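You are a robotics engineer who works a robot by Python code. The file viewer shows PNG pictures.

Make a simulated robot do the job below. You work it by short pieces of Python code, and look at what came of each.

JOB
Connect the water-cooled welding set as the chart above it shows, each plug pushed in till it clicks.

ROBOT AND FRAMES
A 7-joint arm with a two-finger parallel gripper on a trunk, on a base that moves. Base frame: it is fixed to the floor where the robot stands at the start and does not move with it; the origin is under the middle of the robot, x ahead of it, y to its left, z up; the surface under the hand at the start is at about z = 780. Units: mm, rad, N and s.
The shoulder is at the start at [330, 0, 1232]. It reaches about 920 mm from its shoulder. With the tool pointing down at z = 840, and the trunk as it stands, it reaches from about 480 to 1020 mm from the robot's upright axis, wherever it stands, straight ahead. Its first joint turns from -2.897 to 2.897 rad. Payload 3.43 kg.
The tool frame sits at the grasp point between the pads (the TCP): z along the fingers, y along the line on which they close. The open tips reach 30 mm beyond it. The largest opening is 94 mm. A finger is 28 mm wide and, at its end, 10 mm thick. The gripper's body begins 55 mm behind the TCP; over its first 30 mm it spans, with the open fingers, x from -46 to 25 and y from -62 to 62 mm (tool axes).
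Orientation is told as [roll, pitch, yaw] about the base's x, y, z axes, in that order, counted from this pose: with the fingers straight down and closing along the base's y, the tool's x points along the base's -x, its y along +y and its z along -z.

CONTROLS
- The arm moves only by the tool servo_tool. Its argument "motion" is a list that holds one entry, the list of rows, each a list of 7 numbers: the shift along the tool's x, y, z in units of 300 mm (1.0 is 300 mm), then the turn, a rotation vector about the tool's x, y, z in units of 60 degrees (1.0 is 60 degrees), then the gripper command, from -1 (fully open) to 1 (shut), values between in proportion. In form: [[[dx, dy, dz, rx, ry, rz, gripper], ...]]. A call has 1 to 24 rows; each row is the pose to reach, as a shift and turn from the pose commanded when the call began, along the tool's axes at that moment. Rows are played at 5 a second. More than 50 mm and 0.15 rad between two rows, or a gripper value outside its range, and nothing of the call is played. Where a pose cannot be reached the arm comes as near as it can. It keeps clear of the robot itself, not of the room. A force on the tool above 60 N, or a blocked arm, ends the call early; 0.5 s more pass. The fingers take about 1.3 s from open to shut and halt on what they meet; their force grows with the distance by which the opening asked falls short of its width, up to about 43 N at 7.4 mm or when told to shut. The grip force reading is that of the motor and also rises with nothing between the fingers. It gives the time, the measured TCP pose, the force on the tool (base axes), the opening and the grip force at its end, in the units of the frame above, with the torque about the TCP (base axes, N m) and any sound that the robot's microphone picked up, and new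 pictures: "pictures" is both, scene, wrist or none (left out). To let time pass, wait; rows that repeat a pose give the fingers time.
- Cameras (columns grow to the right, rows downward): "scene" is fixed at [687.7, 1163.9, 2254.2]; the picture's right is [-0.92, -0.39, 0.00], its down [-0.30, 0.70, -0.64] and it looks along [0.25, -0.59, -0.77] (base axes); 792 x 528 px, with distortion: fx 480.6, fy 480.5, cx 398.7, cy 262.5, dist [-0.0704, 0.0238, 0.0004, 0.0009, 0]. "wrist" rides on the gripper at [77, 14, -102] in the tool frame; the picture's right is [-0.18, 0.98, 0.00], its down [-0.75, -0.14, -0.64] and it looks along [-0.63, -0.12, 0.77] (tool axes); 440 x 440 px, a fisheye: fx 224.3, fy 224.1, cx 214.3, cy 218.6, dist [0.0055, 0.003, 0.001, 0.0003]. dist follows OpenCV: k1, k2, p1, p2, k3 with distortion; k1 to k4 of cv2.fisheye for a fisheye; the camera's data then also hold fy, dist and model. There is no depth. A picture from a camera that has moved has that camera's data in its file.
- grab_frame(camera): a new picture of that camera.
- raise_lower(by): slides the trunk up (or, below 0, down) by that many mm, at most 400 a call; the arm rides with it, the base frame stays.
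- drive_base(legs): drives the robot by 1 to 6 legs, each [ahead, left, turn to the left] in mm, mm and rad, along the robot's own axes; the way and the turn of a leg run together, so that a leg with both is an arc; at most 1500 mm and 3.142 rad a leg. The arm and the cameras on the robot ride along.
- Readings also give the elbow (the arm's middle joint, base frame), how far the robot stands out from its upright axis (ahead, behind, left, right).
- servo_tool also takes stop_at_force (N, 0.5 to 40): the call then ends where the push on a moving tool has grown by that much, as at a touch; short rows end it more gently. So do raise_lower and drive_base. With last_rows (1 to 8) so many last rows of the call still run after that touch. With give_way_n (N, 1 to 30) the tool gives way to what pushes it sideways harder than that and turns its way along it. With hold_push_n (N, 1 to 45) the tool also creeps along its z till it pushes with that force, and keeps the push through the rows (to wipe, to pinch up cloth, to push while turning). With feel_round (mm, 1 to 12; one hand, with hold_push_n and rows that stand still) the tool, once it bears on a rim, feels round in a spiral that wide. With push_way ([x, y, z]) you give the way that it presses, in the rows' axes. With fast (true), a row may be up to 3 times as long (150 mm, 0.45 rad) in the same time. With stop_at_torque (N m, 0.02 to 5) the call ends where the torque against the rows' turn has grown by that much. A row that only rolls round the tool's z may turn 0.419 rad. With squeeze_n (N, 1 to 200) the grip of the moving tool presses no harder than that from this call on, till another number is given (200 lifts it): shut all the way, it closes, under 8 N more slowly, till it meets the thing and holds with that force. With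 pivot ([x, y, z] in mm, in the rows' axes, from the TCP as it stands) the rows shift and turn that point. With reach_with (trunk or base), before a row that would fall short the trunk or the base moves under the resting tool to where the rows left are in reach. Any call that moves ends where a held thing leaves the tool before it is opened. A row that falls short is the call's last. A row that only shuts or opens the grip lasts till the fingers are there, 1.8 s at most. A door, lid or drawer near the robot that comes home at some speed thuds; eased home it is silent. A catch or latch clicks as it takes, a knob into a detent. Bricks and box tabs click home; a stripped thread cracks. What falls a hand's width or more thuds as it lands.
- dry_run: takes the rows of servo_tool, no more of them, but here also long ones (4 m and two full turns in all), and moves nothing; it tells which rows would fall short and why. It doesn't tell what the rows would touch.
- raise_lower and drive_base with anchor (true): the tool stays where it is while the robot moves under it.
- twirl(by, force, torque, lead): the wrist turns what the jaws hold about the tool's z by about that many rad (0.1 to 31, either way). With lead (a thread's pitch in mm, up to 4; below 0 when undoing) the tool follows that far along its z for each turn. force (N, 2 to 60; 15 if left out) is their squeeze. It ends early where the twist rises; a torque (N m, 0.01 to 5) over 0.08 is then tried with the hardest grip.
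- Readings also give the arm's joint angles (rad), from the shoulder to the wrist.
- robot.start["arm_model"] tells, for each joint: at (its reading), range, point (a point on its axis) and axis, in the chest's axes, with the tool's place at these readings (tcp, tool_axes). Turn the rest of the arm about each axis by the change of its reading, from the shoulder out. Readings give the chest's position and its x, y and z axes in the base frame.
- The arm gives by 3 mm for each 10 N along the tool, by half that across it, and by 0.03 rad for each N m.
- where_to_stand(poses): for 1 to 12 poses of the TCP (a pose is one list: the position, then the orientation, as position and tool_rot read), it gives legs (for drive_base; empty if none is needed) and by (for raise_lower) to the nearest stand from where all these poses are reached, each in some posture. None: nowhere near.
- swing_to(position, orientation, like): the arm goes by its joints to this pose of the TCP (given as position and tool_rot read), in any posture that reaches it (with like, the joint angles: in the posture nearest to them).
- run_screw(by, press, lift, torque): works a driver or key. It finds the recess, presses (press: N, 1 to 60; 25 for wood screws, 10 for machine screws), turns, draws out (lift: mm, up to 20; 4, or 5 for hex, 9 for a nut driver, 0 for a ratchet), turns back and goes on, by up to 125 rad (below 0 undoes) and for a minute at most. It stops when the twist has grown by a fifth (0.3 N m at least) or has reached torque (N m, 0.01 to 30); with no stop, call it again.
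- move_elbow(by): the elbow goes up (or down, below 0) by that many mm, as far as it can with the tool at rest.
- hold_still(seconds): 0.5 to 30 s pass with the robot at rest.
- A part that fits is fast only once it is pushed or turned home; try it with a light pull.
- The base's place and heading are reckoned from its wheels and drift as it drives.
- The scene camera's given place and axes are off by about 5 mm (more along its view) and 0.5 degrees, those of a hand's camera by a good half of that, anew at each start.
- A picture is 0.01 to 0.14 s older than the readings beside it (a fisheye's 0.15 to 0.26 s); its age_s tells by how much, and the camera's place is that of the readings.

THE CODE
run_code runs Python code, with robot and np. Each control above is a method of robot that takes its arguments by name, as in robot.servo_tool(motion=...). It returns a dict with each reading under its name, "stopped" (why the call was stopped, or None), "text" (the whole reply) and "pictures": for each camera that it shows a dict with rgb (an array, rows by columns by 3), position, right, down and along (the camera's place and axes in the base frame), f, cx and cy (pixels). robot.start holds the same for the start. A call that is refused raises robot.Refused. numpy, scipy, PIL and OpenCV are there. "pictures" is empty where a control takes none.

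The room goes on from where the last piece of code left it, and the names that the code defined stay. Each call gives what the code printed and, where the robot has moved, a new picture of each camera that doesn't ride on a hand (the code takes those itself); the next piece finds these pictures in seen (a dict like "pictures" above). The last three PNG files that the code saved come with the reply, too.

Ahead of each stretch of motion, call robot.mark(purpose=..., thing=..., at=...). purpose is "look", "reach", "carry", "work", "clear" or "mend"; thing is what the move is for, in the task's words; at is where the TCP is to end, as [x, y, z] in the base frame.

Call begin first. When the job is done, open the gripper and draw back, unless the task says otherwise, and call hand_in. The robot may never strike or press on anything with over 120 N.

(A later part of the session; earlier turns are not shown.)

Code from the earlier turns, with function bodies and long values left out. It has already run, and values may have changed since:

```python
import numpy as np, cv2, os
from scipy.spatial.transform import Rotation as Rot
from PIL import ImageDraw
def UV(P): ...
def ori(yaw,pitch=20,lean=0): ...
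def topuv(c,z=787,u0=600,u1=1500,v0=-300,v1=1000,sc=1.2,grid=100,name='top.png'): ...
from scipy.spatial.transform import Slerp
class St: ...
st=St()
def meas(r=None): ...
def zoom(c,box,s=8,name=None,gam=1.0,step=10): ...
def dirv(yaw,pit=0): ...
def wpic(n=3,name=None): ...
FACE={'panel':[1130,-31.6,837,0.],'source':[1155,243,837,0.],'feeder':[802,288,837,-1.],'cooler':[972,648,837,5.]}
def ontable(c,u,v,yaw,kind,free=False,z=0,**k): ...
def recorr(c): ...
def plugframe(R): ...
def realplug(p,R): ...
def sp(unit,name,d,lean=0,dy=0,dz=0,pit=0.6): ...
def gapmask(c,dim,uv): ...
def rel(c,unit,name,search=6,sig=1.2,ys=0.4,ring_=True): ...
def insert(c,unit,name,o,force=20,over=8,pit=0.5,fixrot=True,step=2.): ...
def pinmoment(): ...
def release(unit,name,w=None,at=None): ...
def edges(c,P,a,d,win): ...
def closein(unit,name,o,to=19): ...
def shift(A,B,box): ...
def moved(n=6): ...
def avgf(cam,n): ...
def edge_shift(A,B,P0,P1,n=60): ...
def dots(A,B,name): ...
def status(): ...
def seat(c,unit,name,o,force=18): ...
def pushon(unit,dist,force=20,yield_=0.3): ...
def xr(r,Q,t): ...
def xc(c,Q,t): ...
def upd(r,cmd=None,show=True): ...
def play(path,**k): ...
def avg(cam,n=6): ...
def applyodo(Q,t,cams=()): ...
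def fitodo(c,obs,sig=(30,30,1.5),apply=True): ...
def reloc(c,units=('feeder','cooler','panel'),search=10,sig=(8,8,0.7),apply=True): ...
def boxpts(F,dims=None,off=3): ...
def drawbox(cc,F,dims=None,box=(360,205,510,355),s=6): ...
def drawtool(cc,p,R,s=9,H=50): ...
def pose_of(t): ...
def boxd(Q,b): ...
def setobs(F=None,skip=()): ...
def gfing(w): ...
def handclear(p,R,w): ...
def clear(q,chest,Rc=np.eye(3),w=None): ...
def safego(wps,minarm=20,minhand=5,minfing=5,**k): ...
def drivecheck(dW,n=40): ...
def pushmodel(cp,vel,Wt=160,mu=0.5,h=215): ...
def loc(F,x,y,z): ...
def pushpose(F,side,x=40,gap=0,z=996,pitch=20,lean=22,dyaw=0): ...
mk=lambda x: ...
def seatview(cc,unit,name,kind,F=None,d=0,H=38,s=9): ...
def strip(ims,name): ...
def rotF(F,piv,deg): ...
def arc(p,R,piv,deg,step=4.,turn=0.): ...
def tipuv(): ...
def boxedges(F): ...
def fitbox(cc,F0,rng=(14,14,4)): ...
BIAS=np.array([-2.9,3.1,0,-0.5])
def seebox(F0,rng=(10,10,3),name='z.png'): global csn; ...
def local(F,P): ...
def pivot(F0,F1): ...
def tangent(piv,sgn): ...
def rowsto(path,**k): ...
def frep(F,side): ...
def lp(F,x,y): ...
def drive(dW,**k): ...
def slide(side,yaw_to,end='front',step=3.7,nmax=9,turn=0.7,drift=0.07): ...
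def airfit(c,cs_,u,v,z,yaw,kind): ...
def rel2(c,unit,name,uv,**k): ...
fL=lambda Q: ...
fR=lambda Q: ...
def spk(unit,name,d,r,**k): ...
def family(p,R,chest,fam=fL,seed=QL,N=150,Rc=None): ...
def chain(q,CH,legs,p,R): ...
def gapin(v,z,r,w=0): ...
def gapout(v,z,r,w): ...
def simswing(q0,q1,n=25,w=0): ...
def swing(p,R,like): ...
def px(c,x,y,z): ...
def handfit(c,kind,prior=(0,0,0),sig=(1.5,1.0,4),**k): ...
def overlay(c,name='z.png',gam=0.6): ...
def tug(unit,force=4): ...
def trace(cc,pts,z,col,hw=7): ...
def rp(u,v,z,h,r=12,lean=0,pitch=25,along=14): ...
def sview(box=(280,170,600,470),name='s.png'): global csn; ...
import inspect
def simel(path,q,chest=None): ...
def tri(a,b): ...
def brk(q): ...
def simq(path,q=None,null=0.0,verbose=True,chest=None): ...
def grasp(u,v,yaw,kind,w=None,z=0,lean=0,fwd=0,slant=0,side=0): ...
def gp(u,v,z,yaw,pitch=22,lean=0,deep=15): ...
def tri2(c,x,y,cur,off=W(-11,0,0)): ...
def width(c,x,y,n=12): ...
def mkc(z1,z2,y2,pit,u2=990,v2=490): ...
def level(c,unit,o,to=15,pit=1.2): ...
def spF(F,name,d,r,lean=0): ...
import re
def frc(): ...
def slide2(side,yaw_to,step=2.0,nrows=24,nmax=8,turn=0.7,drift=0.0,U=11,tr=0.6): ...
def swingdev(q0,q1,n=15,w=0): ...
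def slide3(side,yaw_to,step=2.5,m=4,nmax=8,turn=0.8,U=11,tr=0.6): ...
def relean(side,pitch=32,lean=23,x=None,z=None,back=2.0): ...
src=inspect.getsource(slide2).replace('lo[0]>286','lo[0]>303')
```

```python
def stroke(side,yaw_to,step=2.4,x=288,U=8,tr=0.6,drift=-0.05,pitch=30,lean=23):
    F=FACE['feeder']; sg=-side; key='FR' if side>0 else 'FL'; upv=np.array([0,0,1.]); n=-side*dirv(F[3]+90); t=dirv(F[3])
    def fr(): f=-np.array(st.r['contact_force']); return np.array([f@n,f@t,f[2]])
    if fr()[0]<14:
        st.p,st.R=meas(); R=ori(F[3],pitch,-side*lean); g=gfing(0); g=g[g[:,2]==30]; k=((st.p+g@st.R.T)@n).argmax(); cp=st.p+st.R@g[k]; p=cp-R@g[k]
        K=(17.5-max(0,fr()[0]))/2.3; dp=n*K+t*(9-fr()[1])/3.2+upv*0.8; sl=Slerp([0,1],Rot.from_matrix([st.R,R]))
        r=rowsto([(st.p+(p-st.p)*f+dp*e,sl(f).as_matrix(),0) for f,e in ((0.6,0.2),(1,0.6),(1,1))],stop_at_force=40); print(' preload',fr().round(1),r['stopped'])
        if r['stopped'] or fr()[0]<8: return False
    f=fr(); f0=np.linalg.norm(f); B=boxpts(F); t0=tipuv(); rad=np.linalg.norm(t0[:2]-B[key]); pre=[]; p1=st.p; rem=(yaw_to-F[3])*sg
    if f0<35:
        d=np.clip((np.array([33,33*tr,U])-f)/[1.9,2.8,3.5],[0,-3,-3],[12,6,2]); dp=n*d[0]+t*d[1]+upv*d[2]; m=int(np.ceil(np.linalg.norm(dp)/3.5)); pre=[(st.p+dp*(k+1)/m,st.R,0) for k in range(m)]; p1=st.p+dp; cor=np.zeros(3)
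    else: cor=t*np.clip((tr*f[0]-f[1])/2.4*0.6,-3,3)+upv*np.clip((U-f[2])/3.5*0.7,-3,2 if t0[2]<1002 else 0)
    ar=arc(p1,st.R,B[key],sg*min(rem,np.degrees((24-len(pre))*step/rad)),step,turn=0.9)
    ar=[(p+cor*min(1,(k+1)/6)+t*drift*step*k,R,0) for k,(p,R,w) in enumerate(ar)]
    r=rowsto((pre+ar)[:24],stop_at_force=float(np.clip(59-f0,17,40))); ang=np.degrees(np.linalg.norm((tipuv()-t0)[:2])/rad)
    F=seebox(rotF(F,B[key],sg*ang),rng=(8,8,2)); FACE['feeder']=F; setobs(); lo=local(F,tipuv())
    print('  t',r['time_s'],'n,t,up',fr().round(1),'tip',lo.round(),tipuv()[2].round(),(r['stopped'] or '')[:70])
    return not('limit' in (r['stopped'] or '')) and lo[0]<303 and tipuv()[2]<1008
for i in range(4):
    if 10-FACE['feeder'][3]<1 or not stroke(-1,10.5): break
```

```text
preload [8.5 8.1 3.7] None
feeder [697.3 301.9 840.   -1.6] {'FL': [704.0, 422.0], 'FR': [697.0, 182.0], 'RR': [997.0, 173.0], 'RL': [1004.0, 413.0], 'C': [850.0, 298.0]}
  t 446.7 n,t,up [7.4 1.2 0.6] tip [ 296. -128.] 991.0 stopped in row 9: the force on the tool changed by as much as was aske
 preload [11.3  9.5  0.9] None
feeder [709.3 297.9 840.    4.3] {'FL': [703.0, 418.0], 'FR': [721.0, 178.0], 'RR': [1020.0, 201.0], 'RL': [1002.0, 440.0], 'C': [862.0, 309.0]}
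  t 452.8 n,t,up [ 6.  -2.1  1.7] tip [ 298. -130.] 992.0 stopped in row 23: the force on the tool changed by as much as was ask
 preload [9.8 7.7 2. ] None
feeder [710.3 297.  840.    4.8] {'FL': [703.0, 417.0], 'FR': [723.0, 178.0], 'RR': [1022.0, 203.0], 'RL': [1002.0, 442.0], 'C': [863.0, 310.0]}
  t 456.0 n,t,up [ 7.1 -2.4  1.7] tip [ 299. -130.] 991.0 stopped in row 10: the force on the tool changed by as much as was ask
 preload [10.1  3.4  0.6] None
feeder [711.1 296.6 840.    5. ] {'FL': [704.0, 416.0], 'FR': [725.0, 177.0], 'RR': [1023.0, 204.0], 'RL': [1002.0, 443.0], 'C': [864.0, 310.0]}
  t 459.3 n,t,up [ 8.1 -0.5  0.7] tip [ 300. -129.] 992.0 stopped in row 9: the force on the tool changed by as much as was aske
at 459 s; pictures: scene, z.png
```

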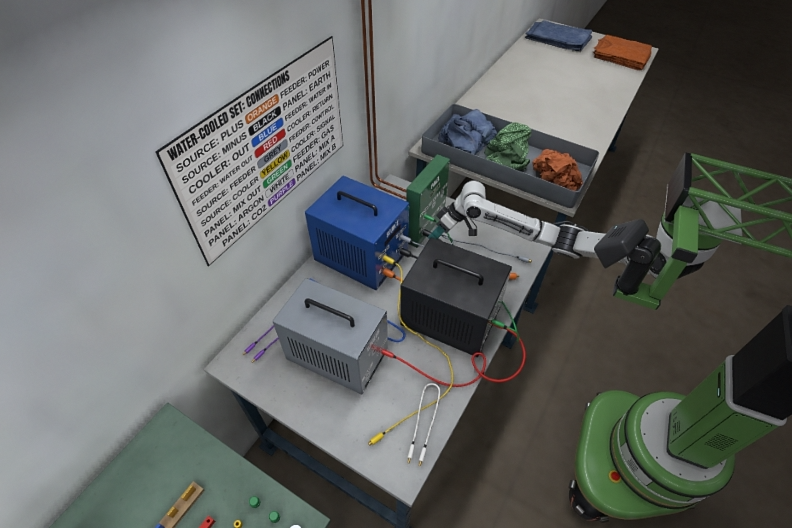

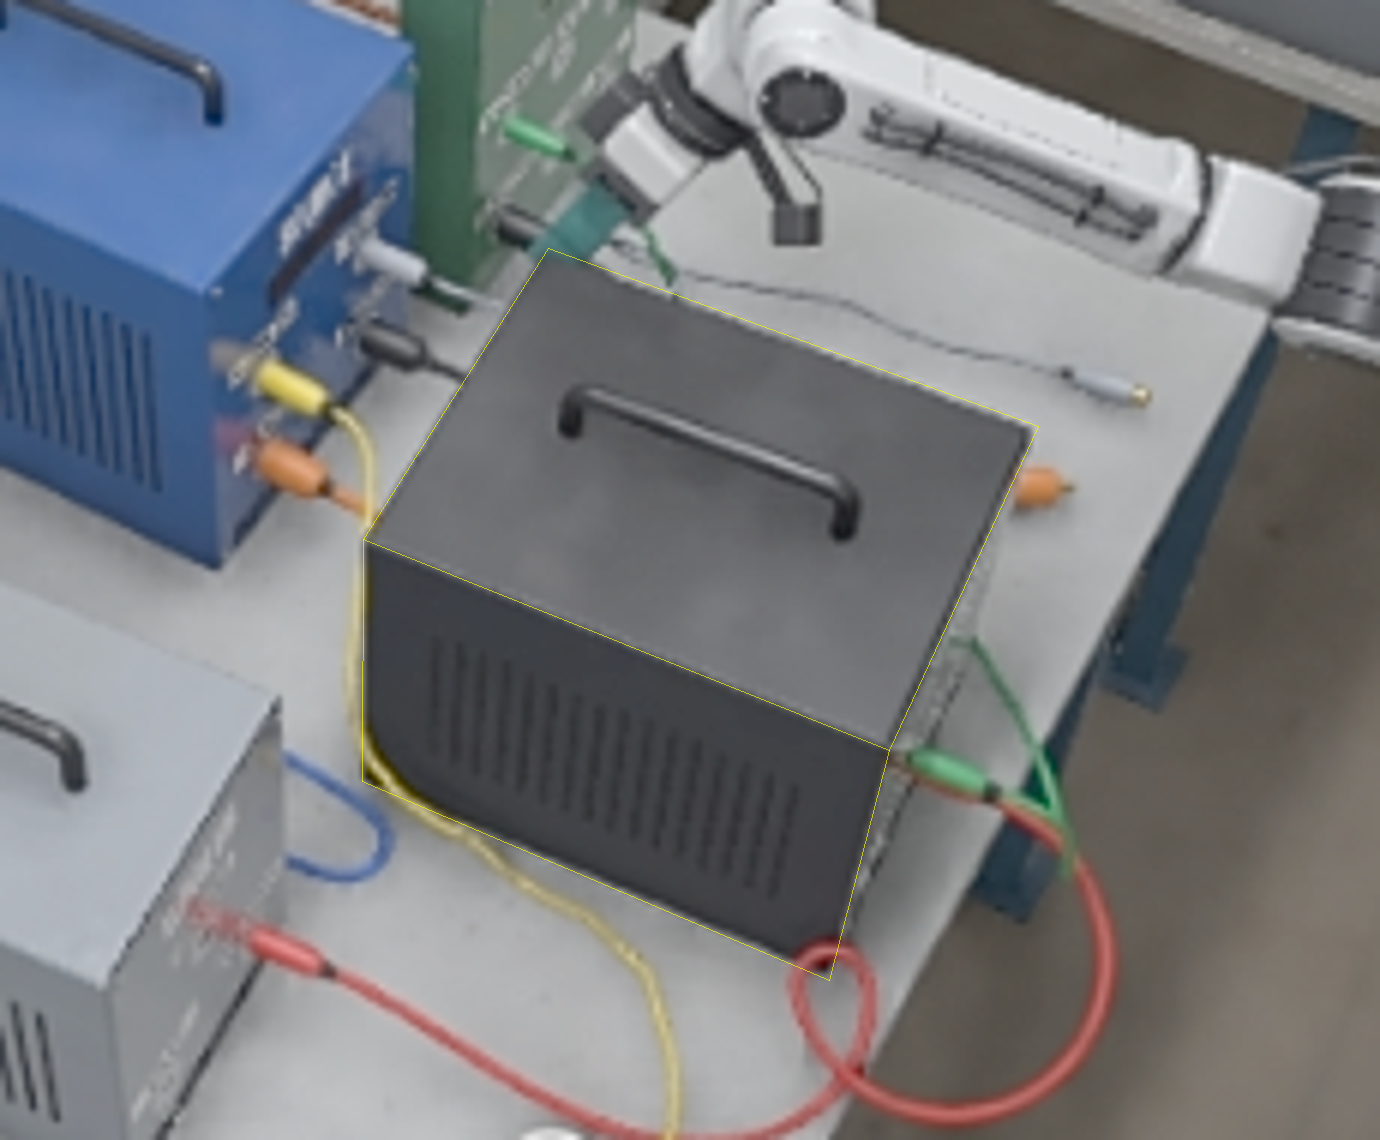

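```python
c=wpic(3,'w.png'); csn=avg('scene',10)
ims=[zoom(csn,(372,232,422,286),16,gam=0.7,step=1000)]
dr=ImageDraw.Draw(ims[0],'RGBA')
print(BIAS)
strip(ims,'a.png')
```

```text
[-2.9  3.1  0.  -0.5]
at 459 s; pictures: w.png, a.png
```

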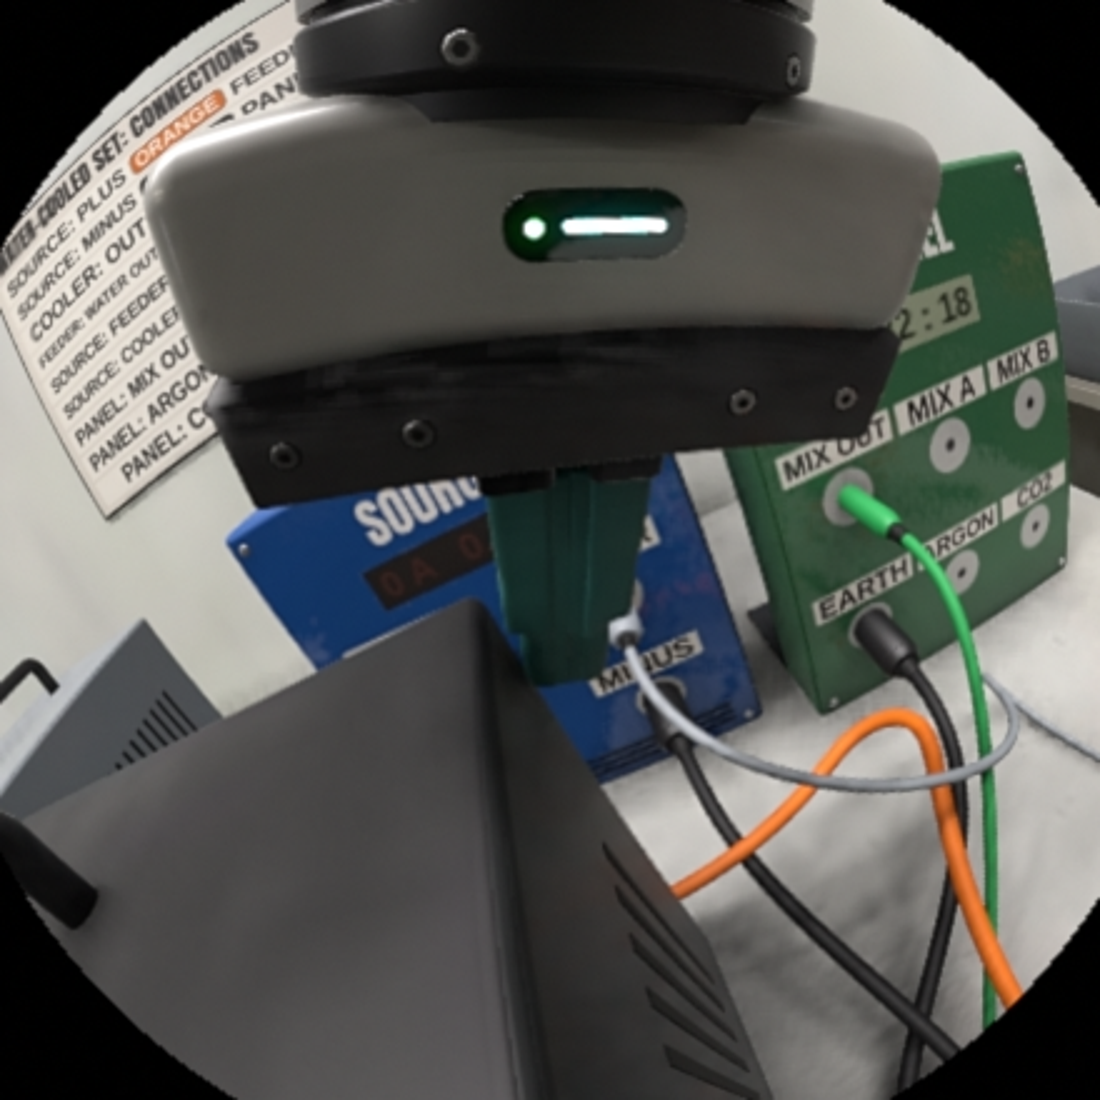

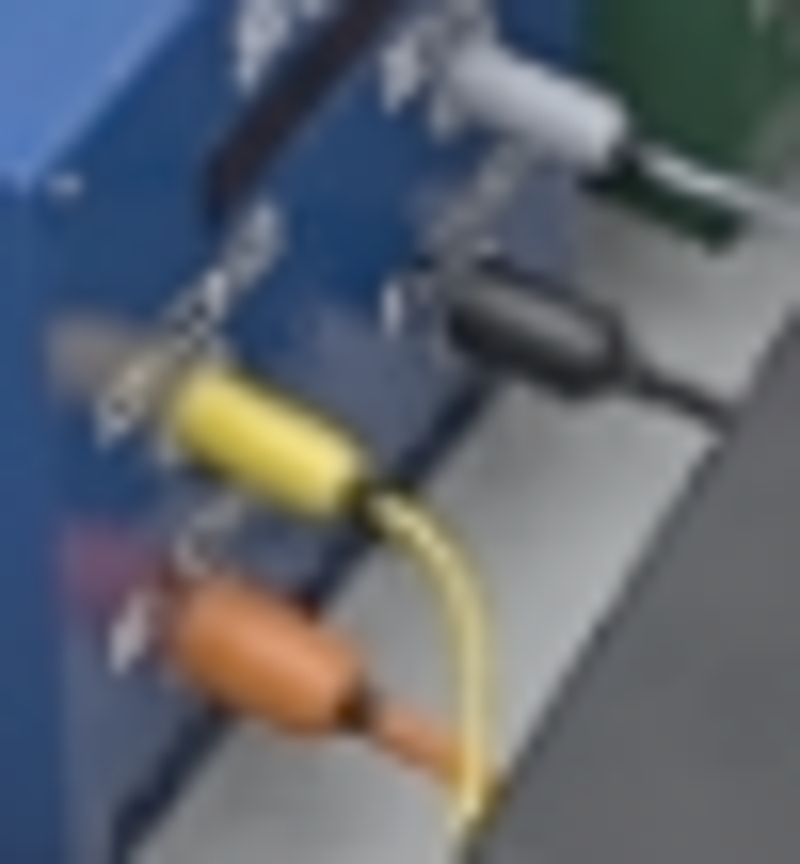

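```python
def stroke(side,yaw_to,step=2.2,x=291,U=9,tr=0.6,drift=-0.07,pitch=30,lean=23):
    F=FACE['feeder']; sg=-side; key='FR' if side>0 else 'FL'; upv=np.array([0,0,1.]); n=-side*dirv(F[3]+90); t=dirv(F[3])
    def fr(): f=-np.array(st.r['contact_force']); return np.array([f@n,f@t,f[2]])
    if fr()[0]<14:
        st.p,st.R=meas(); R=ori(F[3],pitch,-side*lean); g=gfing(0); g=g[g[:,2]==30]; k=((st.p+g@st.R.T)@n).argmax(); cp=st.p+st.R@g[k]; p=cp-R@g[k]; sl=Slerp([0,1],Rot.from_matrix([st.R,R])); dx=x-local(F,tipuv())[0]; f=fr()
        if dx<-4: rows=[(st.p+(p-st.p)*0.6-n*(f[0]/2+1.5)+t*dx*0.4,sl(0.6).as_matrix(),0),(p-n*(f[0]/2+1)+t*dx,R,0)]; p=p+t*dx
        else: rows=[(st.p+(p-st.p)*0.6+n*1.5,sl(0.6).as_matrix(),0)]
        dp=n*(21-max(0,f[0]))/1.6+t*(11-f[1])/3+upv*1.0
        r=rowsto(rows+[(p+dp*e,R,0) for e in (0.4,0.7,1)],stop_at_force=40); print(' preload',fr().round(1),r['stopped'])
        if r['stopped'] or fr()[0]<8: return False
    f=fr(); f0=np.linalg.norm(f); B=boxpts(F); t0=tipuv(); rad=np.linalg.norm(t0[:2]-B[key]); pre=[]; p1=st.p; rem=(yaw_to-F[3])*sg
    if f0<35:
        d=np.clip((np.array([33,33*tr,U])-f)/[1.9,2.8,3.5],[0,-3,-3],[12,6,2]); dp=n*d[0]+t*d[1]+upv*d[2]; m=int(np.ceil(np.linalg.norm(dp)/3.)); pre=[(st.p+dp*(k+1)/m,st.R,0) for k in range(m)]; p1=st.p+dp; cor=np.zeros(3)
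    else: cor=t*np.clip((tr*f[0]-f[1])/2.4*0.6,-3,3)+upv*np.clip((U-f[2])/3.5*0.7,-3,2 if t0[2]<1002 else 0)
    ar=arc(p1,st.R,B[key],sg*min(rem,np.degrees((24-len(pre))*step/rad)),step,turn=0.9)
    ar=[(p+cor*min(1,(k+1)/6)+t*drift*step*k,R,0) for k,(p,R,w) in enumerate(ar)]
    r=rowsto((pre+ar)[:24],stop_at_force=float(np.clip(59.5-f0,17,40))); ang=np.degrees(np.linalg.norm((tipuv()-t0)[:2])/rad)
    F=seebox(rotF(F,B[key],sg*ang),rng=(8,8,2)); FACE['feeder']=F; setobs(); lo=local(F,tipuv())
    print('  t',r['time_s'],'n,t,up',fr().round(1),'tip',lo.round(),tipuv()[2].round(),(r['stopped'] or '')[:70])
    return not('limit' in (r['stopped'] or '')) and lo[0]<305 and tipuv()[2]<1008
for i in range(2):
    if 14-FACE['feeder'][3]<1 or not stroke(-1,14.5): break
```

```text
preload [12.6 10.2  1.1] None
feeder [712.8 295.8 840.    5.8] {'FL': [704.0, 416.0], 'FR': [728.0, 177.0], 'RR': [1026.0, 207.0], 'RL': [1002.0, 446.0], 'C': [865.0, 311.0]}
  t 463.5 n,t,up [ 5.5 -0.8  0.2] tip [ 291. -129.] 991.0 stopped in row 10: the force on the tool changed by as much as was ask
 preload [13.5 10.5  1.2] None
feeder [716.6 294.8 840.    7.6] {'FL': [704.0, 414.0], 'FR': [735.0, 176.0], 'RR': [1033.0, 216.0], 'RL': [1001.0, 454.0], 'C': [868.0, 315.0]}
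  t 467.9 n,t,up [ 5.2 -3.1  0.5] tip [ 292. -128.] 992.0 stopped in row 14: the force on the tool changed by as much as was ask
at 468 s; pictures: scene, z.png
```

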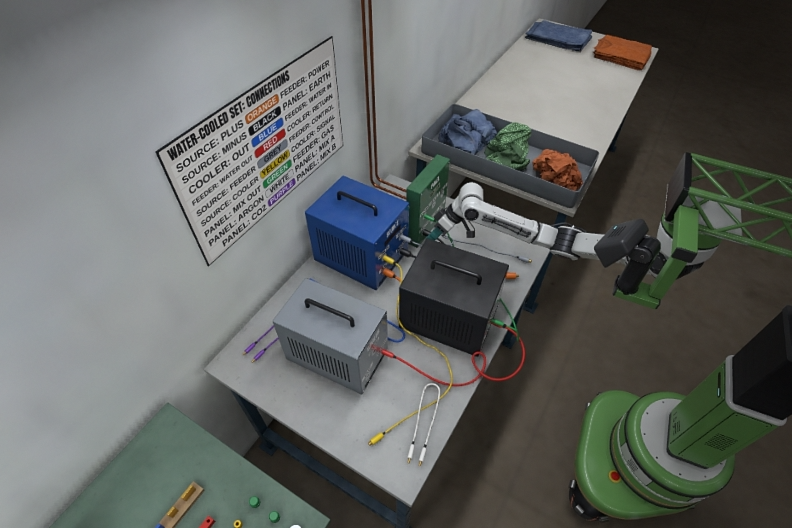

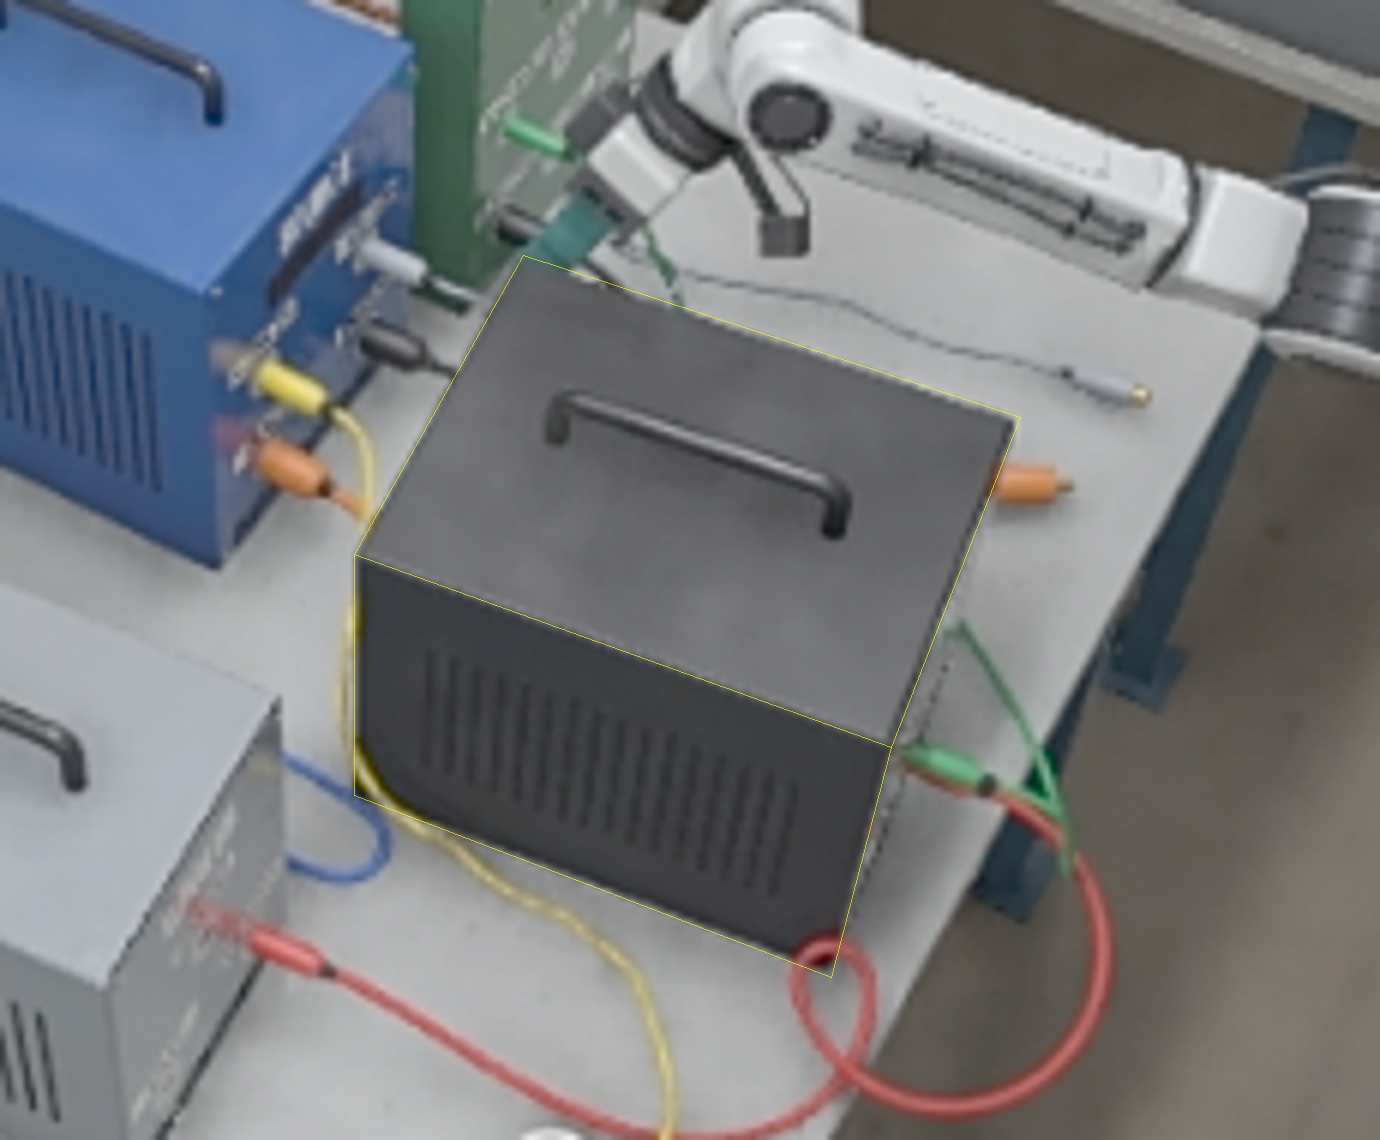

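```python
def creep(side,yaw_to,step=2.0,m=2,nmax=8,U=10,tr=0.6,drift=-0.07):
    F=FACE['feeder']; sg=-side; key='FR' if side>0 else 'FL'; upv=np.array([0,0,1.]); piv=boxpts(F)[key]
    def ax(F): return -side*dirv(F[3]+90),dirv(F[3])
    def fr(F): f=-np.array(st.r['contact_force']); n,t=ax(F); return np.array([f@n,f@t,f[2]])
    if fr(F)[0]<12: st.p,st.R=meas()
    for i in range(nmax):
        rem=(yaw_to-F[3])*sg
        if rem<0.3: break
        f=fr(F); f0=np.linalg.norm(f); n,t=ax(F); t0=tipuv(); rad=np.linalg.norm(t0[:2]-piv); load=f0<33
        if load:
            d=np.clip((np.array([32,32*tr,U*0.9])-f)/[1.7,2.8,3.5],[0,-3,-3],[16,8,3]); dp=n*d[0]+t*d[1]+upv*d[2]; k=int(np.ceil(np.linalg.norm(dp)/4)); rows=[(st.p+dp*(j+1)/k,st.R,0) for j in range(k)]
        else:
            cor=t*(np.clip((tr*f[0]-f[1])/2.6*0.4,-2,1.5)+drift*step*m)+upv*np.clip((U-f[2])/3.5*0.6,-2.5,1.2 if t0[2]<1002 else 0); ar=arc(st.p,st.R,piv,sg*min(rem,np.degrees(m*step/rad)),step,turn=0.9)
            rows=[(p+cor*(j+1)/len(ar),R,0) for j,(p,R,w) in enumerate(ar)]
        r=rowsto(rows); mv=tipuv()-t0
        if not load: F=rotF(F,piv,sg*np.degrees(max(0,UV(n)[:2]@mv[:2])/(local(F,t0)[0]-35)))
        print('  t',r['time_s'],'n,t,up',fr(F).round(1),'|F|',np.linalg.norm(fr(F)).round(),'moved',np.round([UV(n)@mv,UV(t)@mv,mv[2]],1),'tip',local(F,tipuv()).round(),'th',round(F[3],1),(r['stopped'] or '')[:70])
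        if r['stopped'] or local(F,tipuv())[0]>304 or tipuv()[2]>1010 or np.linalg.norm(fr(F))>52: break
    FACE['feeder']=seebox(F,rng=(8,8,2.5)); setobs(); print('tip',local(FACE['feeder'],tipuv()).round())
creep(-1,14,nmax=7)
```

```text
t 469.0 n,t,up [21.6 17.2  5.4] |F| 28.0 moved [1.  0.9 0.2] tip [ 293. -127.] th 7.6 
  t 469.6 n,t,up [33.  21.4  5.5] |F| 40.0 moved [ 0. -0.  0.] tip [ 293. -127.] th 7.6 
  t 470.2 n,t,up [37.7 22.7  7.9] |F| 45.0 moved [-0.  -0.8  0.2] tip [ 293. -127.] th 7.6 
  t 470.7 n,t,up [40.1 24.5  9.3] |F| 48.0 moved [ 1.9  2.4 -0.4] tip [ 293. -127.] th 8.0 
  t 471.5 n,t,up [37.7 14.4 14.6] |F| 43.0 moved [4.1 5.4 0.8] tip [ 295. -128.] th 9.0 
  t 472.3 n,t,up [39.5 19.4  9.2] |F| 45.0 moved [ 1.6  1.8 -0.9] tip [ 295. -128.] th 9.3 
  t 473.0 n,t,up [39.6 16.6 12.8] |F| 45.0 moved [ 3.9  4.2 -0.6] tip [ 295. -129.] th 10.2 
feeder [722.5 294.4 840.   10.2] {'FL': [704.0, 413.0], 'FR': [747.0, 177.0], 'RR': [1042.0, 230.0], 'RL': [1000.0, 466.0], 'C': [873.0, 321.0]}
tip [ 295. -128.]
at 473 s; pictures: scene, z.png
```

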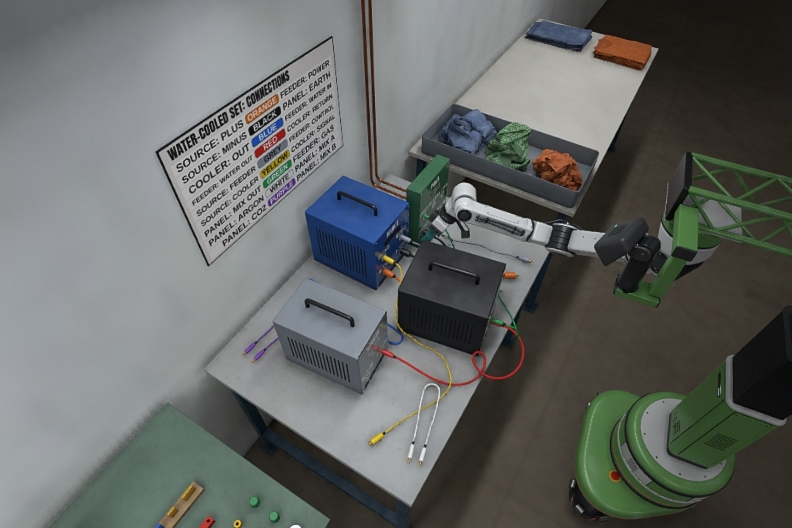

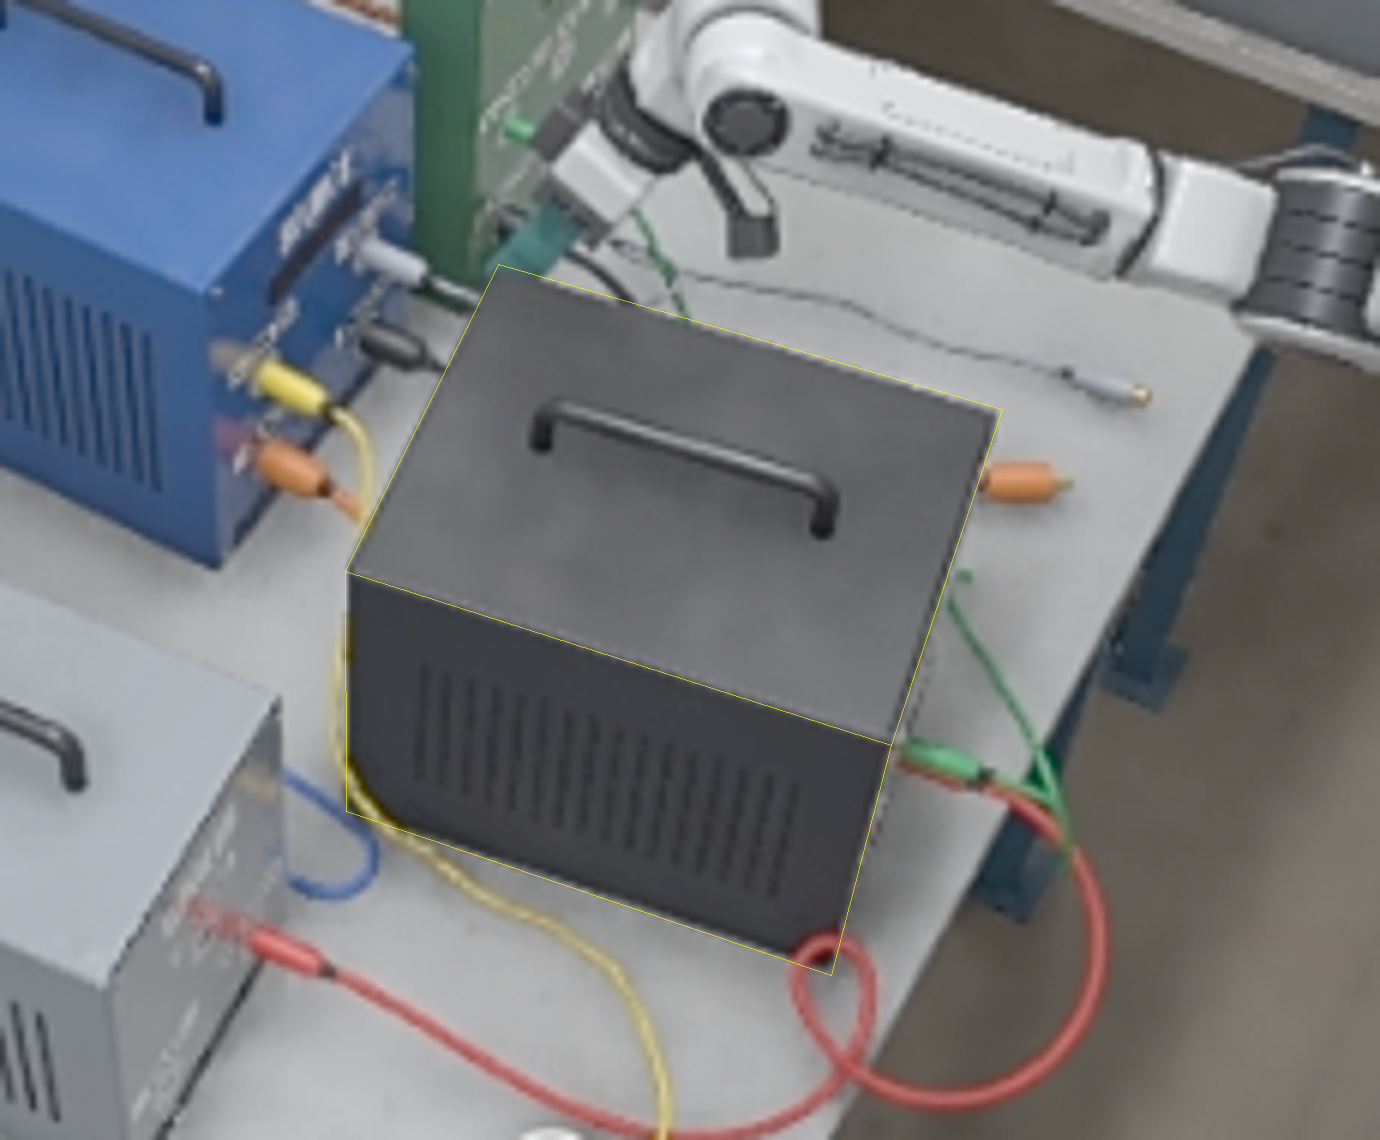

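```python
creep(-1,14.3,nmax=9,tr=0.5)
```

```text
t 473.6 n,t,up [39.3 16.9 10. ] |F| 44.0 moved [ 1.3  2.9 -0.2] tip [ 297. -128.] th 10.5 
  t 474.4 n,t,up [41.6 21.2  6.5] |F| 47.0 moved [1.7 1.6 1.9] tip [ 297. -128.] th 10.8 
  t 475.3 n,t,up [39.6 10.7 12.8] |F| 43.0 moved [ 5.7  6.1 -0.9] tip [ 297. -129.] th 12.1 
  t 476.1 n,t,up [42.4 17.4 10. ] |F| 47.0 moved [ 0.2  0.1 -0. ] tip [ 297. -129.] th 12.1 
  t 476.9 n,t,up [42.1 19.2  7.9] |F| 47.0 moved [ 3.5  2.7 -0.2] tip [ 297. -129.] th 12.9 
  t 477.6 n,t,up [42.  21.2  8.2] |F| 48.0 moved [ 2.   1.3 -0.2] tip [ 296. -130.] th 13.3 
  t 478.1 n,t,up [41.4 15.8 10.8] |F| 46.0 moved [ 5.   4.3 -0.2] tip [ 296. -130.] th 14.4 
feeder [731.2 293.3 840.   14.2] {'FL': [705.0, 410.0], 'FR': [764.0, 178.0], 'RR': [1054.0, 252.0], 'RL': [995.0, 484.0], 'C': [880.0, 331.0]}
tip [ 297. -127.]
at 478 s; pictures: scene, z.png
```

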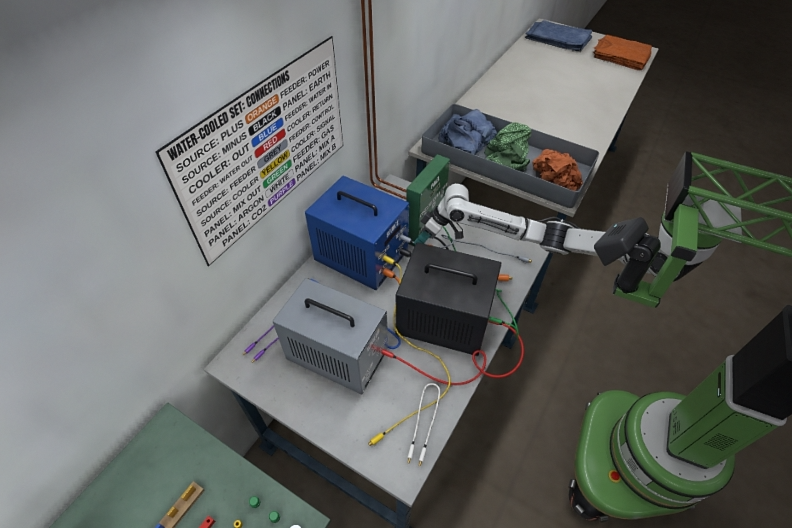

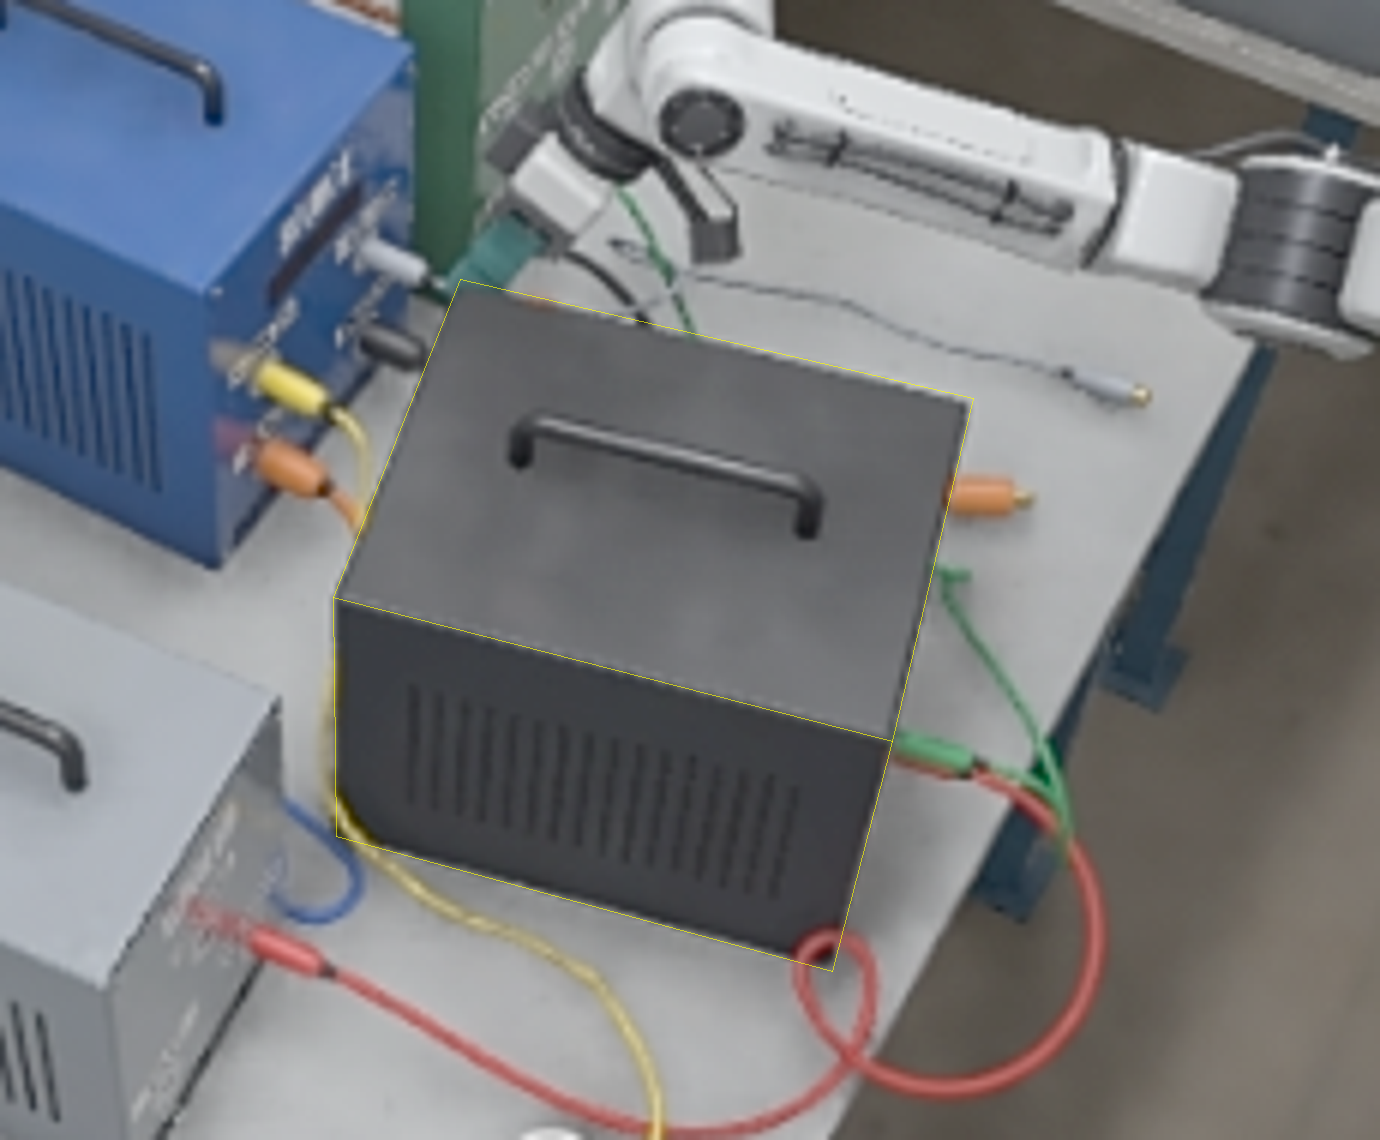

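```python
F=FACE['feeder']; n=dirv(F[3]+90)
st.p,st.R=st.p,st.R
r=rowsto([(st.p-n*k-dirv(F[3])*k*0.3-np.array([0,0,0.08*k]),st.R,0) for k in (10,20,32,44)]); status(); st.p,st.R=meas()
c=wpic(3,'w.png')
csn=avg('scene',8); topuv(csn,z=792,u0=640,u1=1000,v0=-200,v1=200,sc=3,grid=20)
```

```text
t479.6 S [1068.4  229.   994.8] F [0.1 0.1 0.8] M [-0.02  0.01 -0.01] w 0.0 0.0 q [ 0.63  0.93 -0.9   1.2   0.96 -1.27  0.23] elb [ 617.   95. 1147.] sh [ 330.  215. 1348.] clr (85, 'elb', 'feeder') |  ['stops so far: 3, the hardest at 74 N']
at 480 s; pictures: scene, w.png, top.png
```

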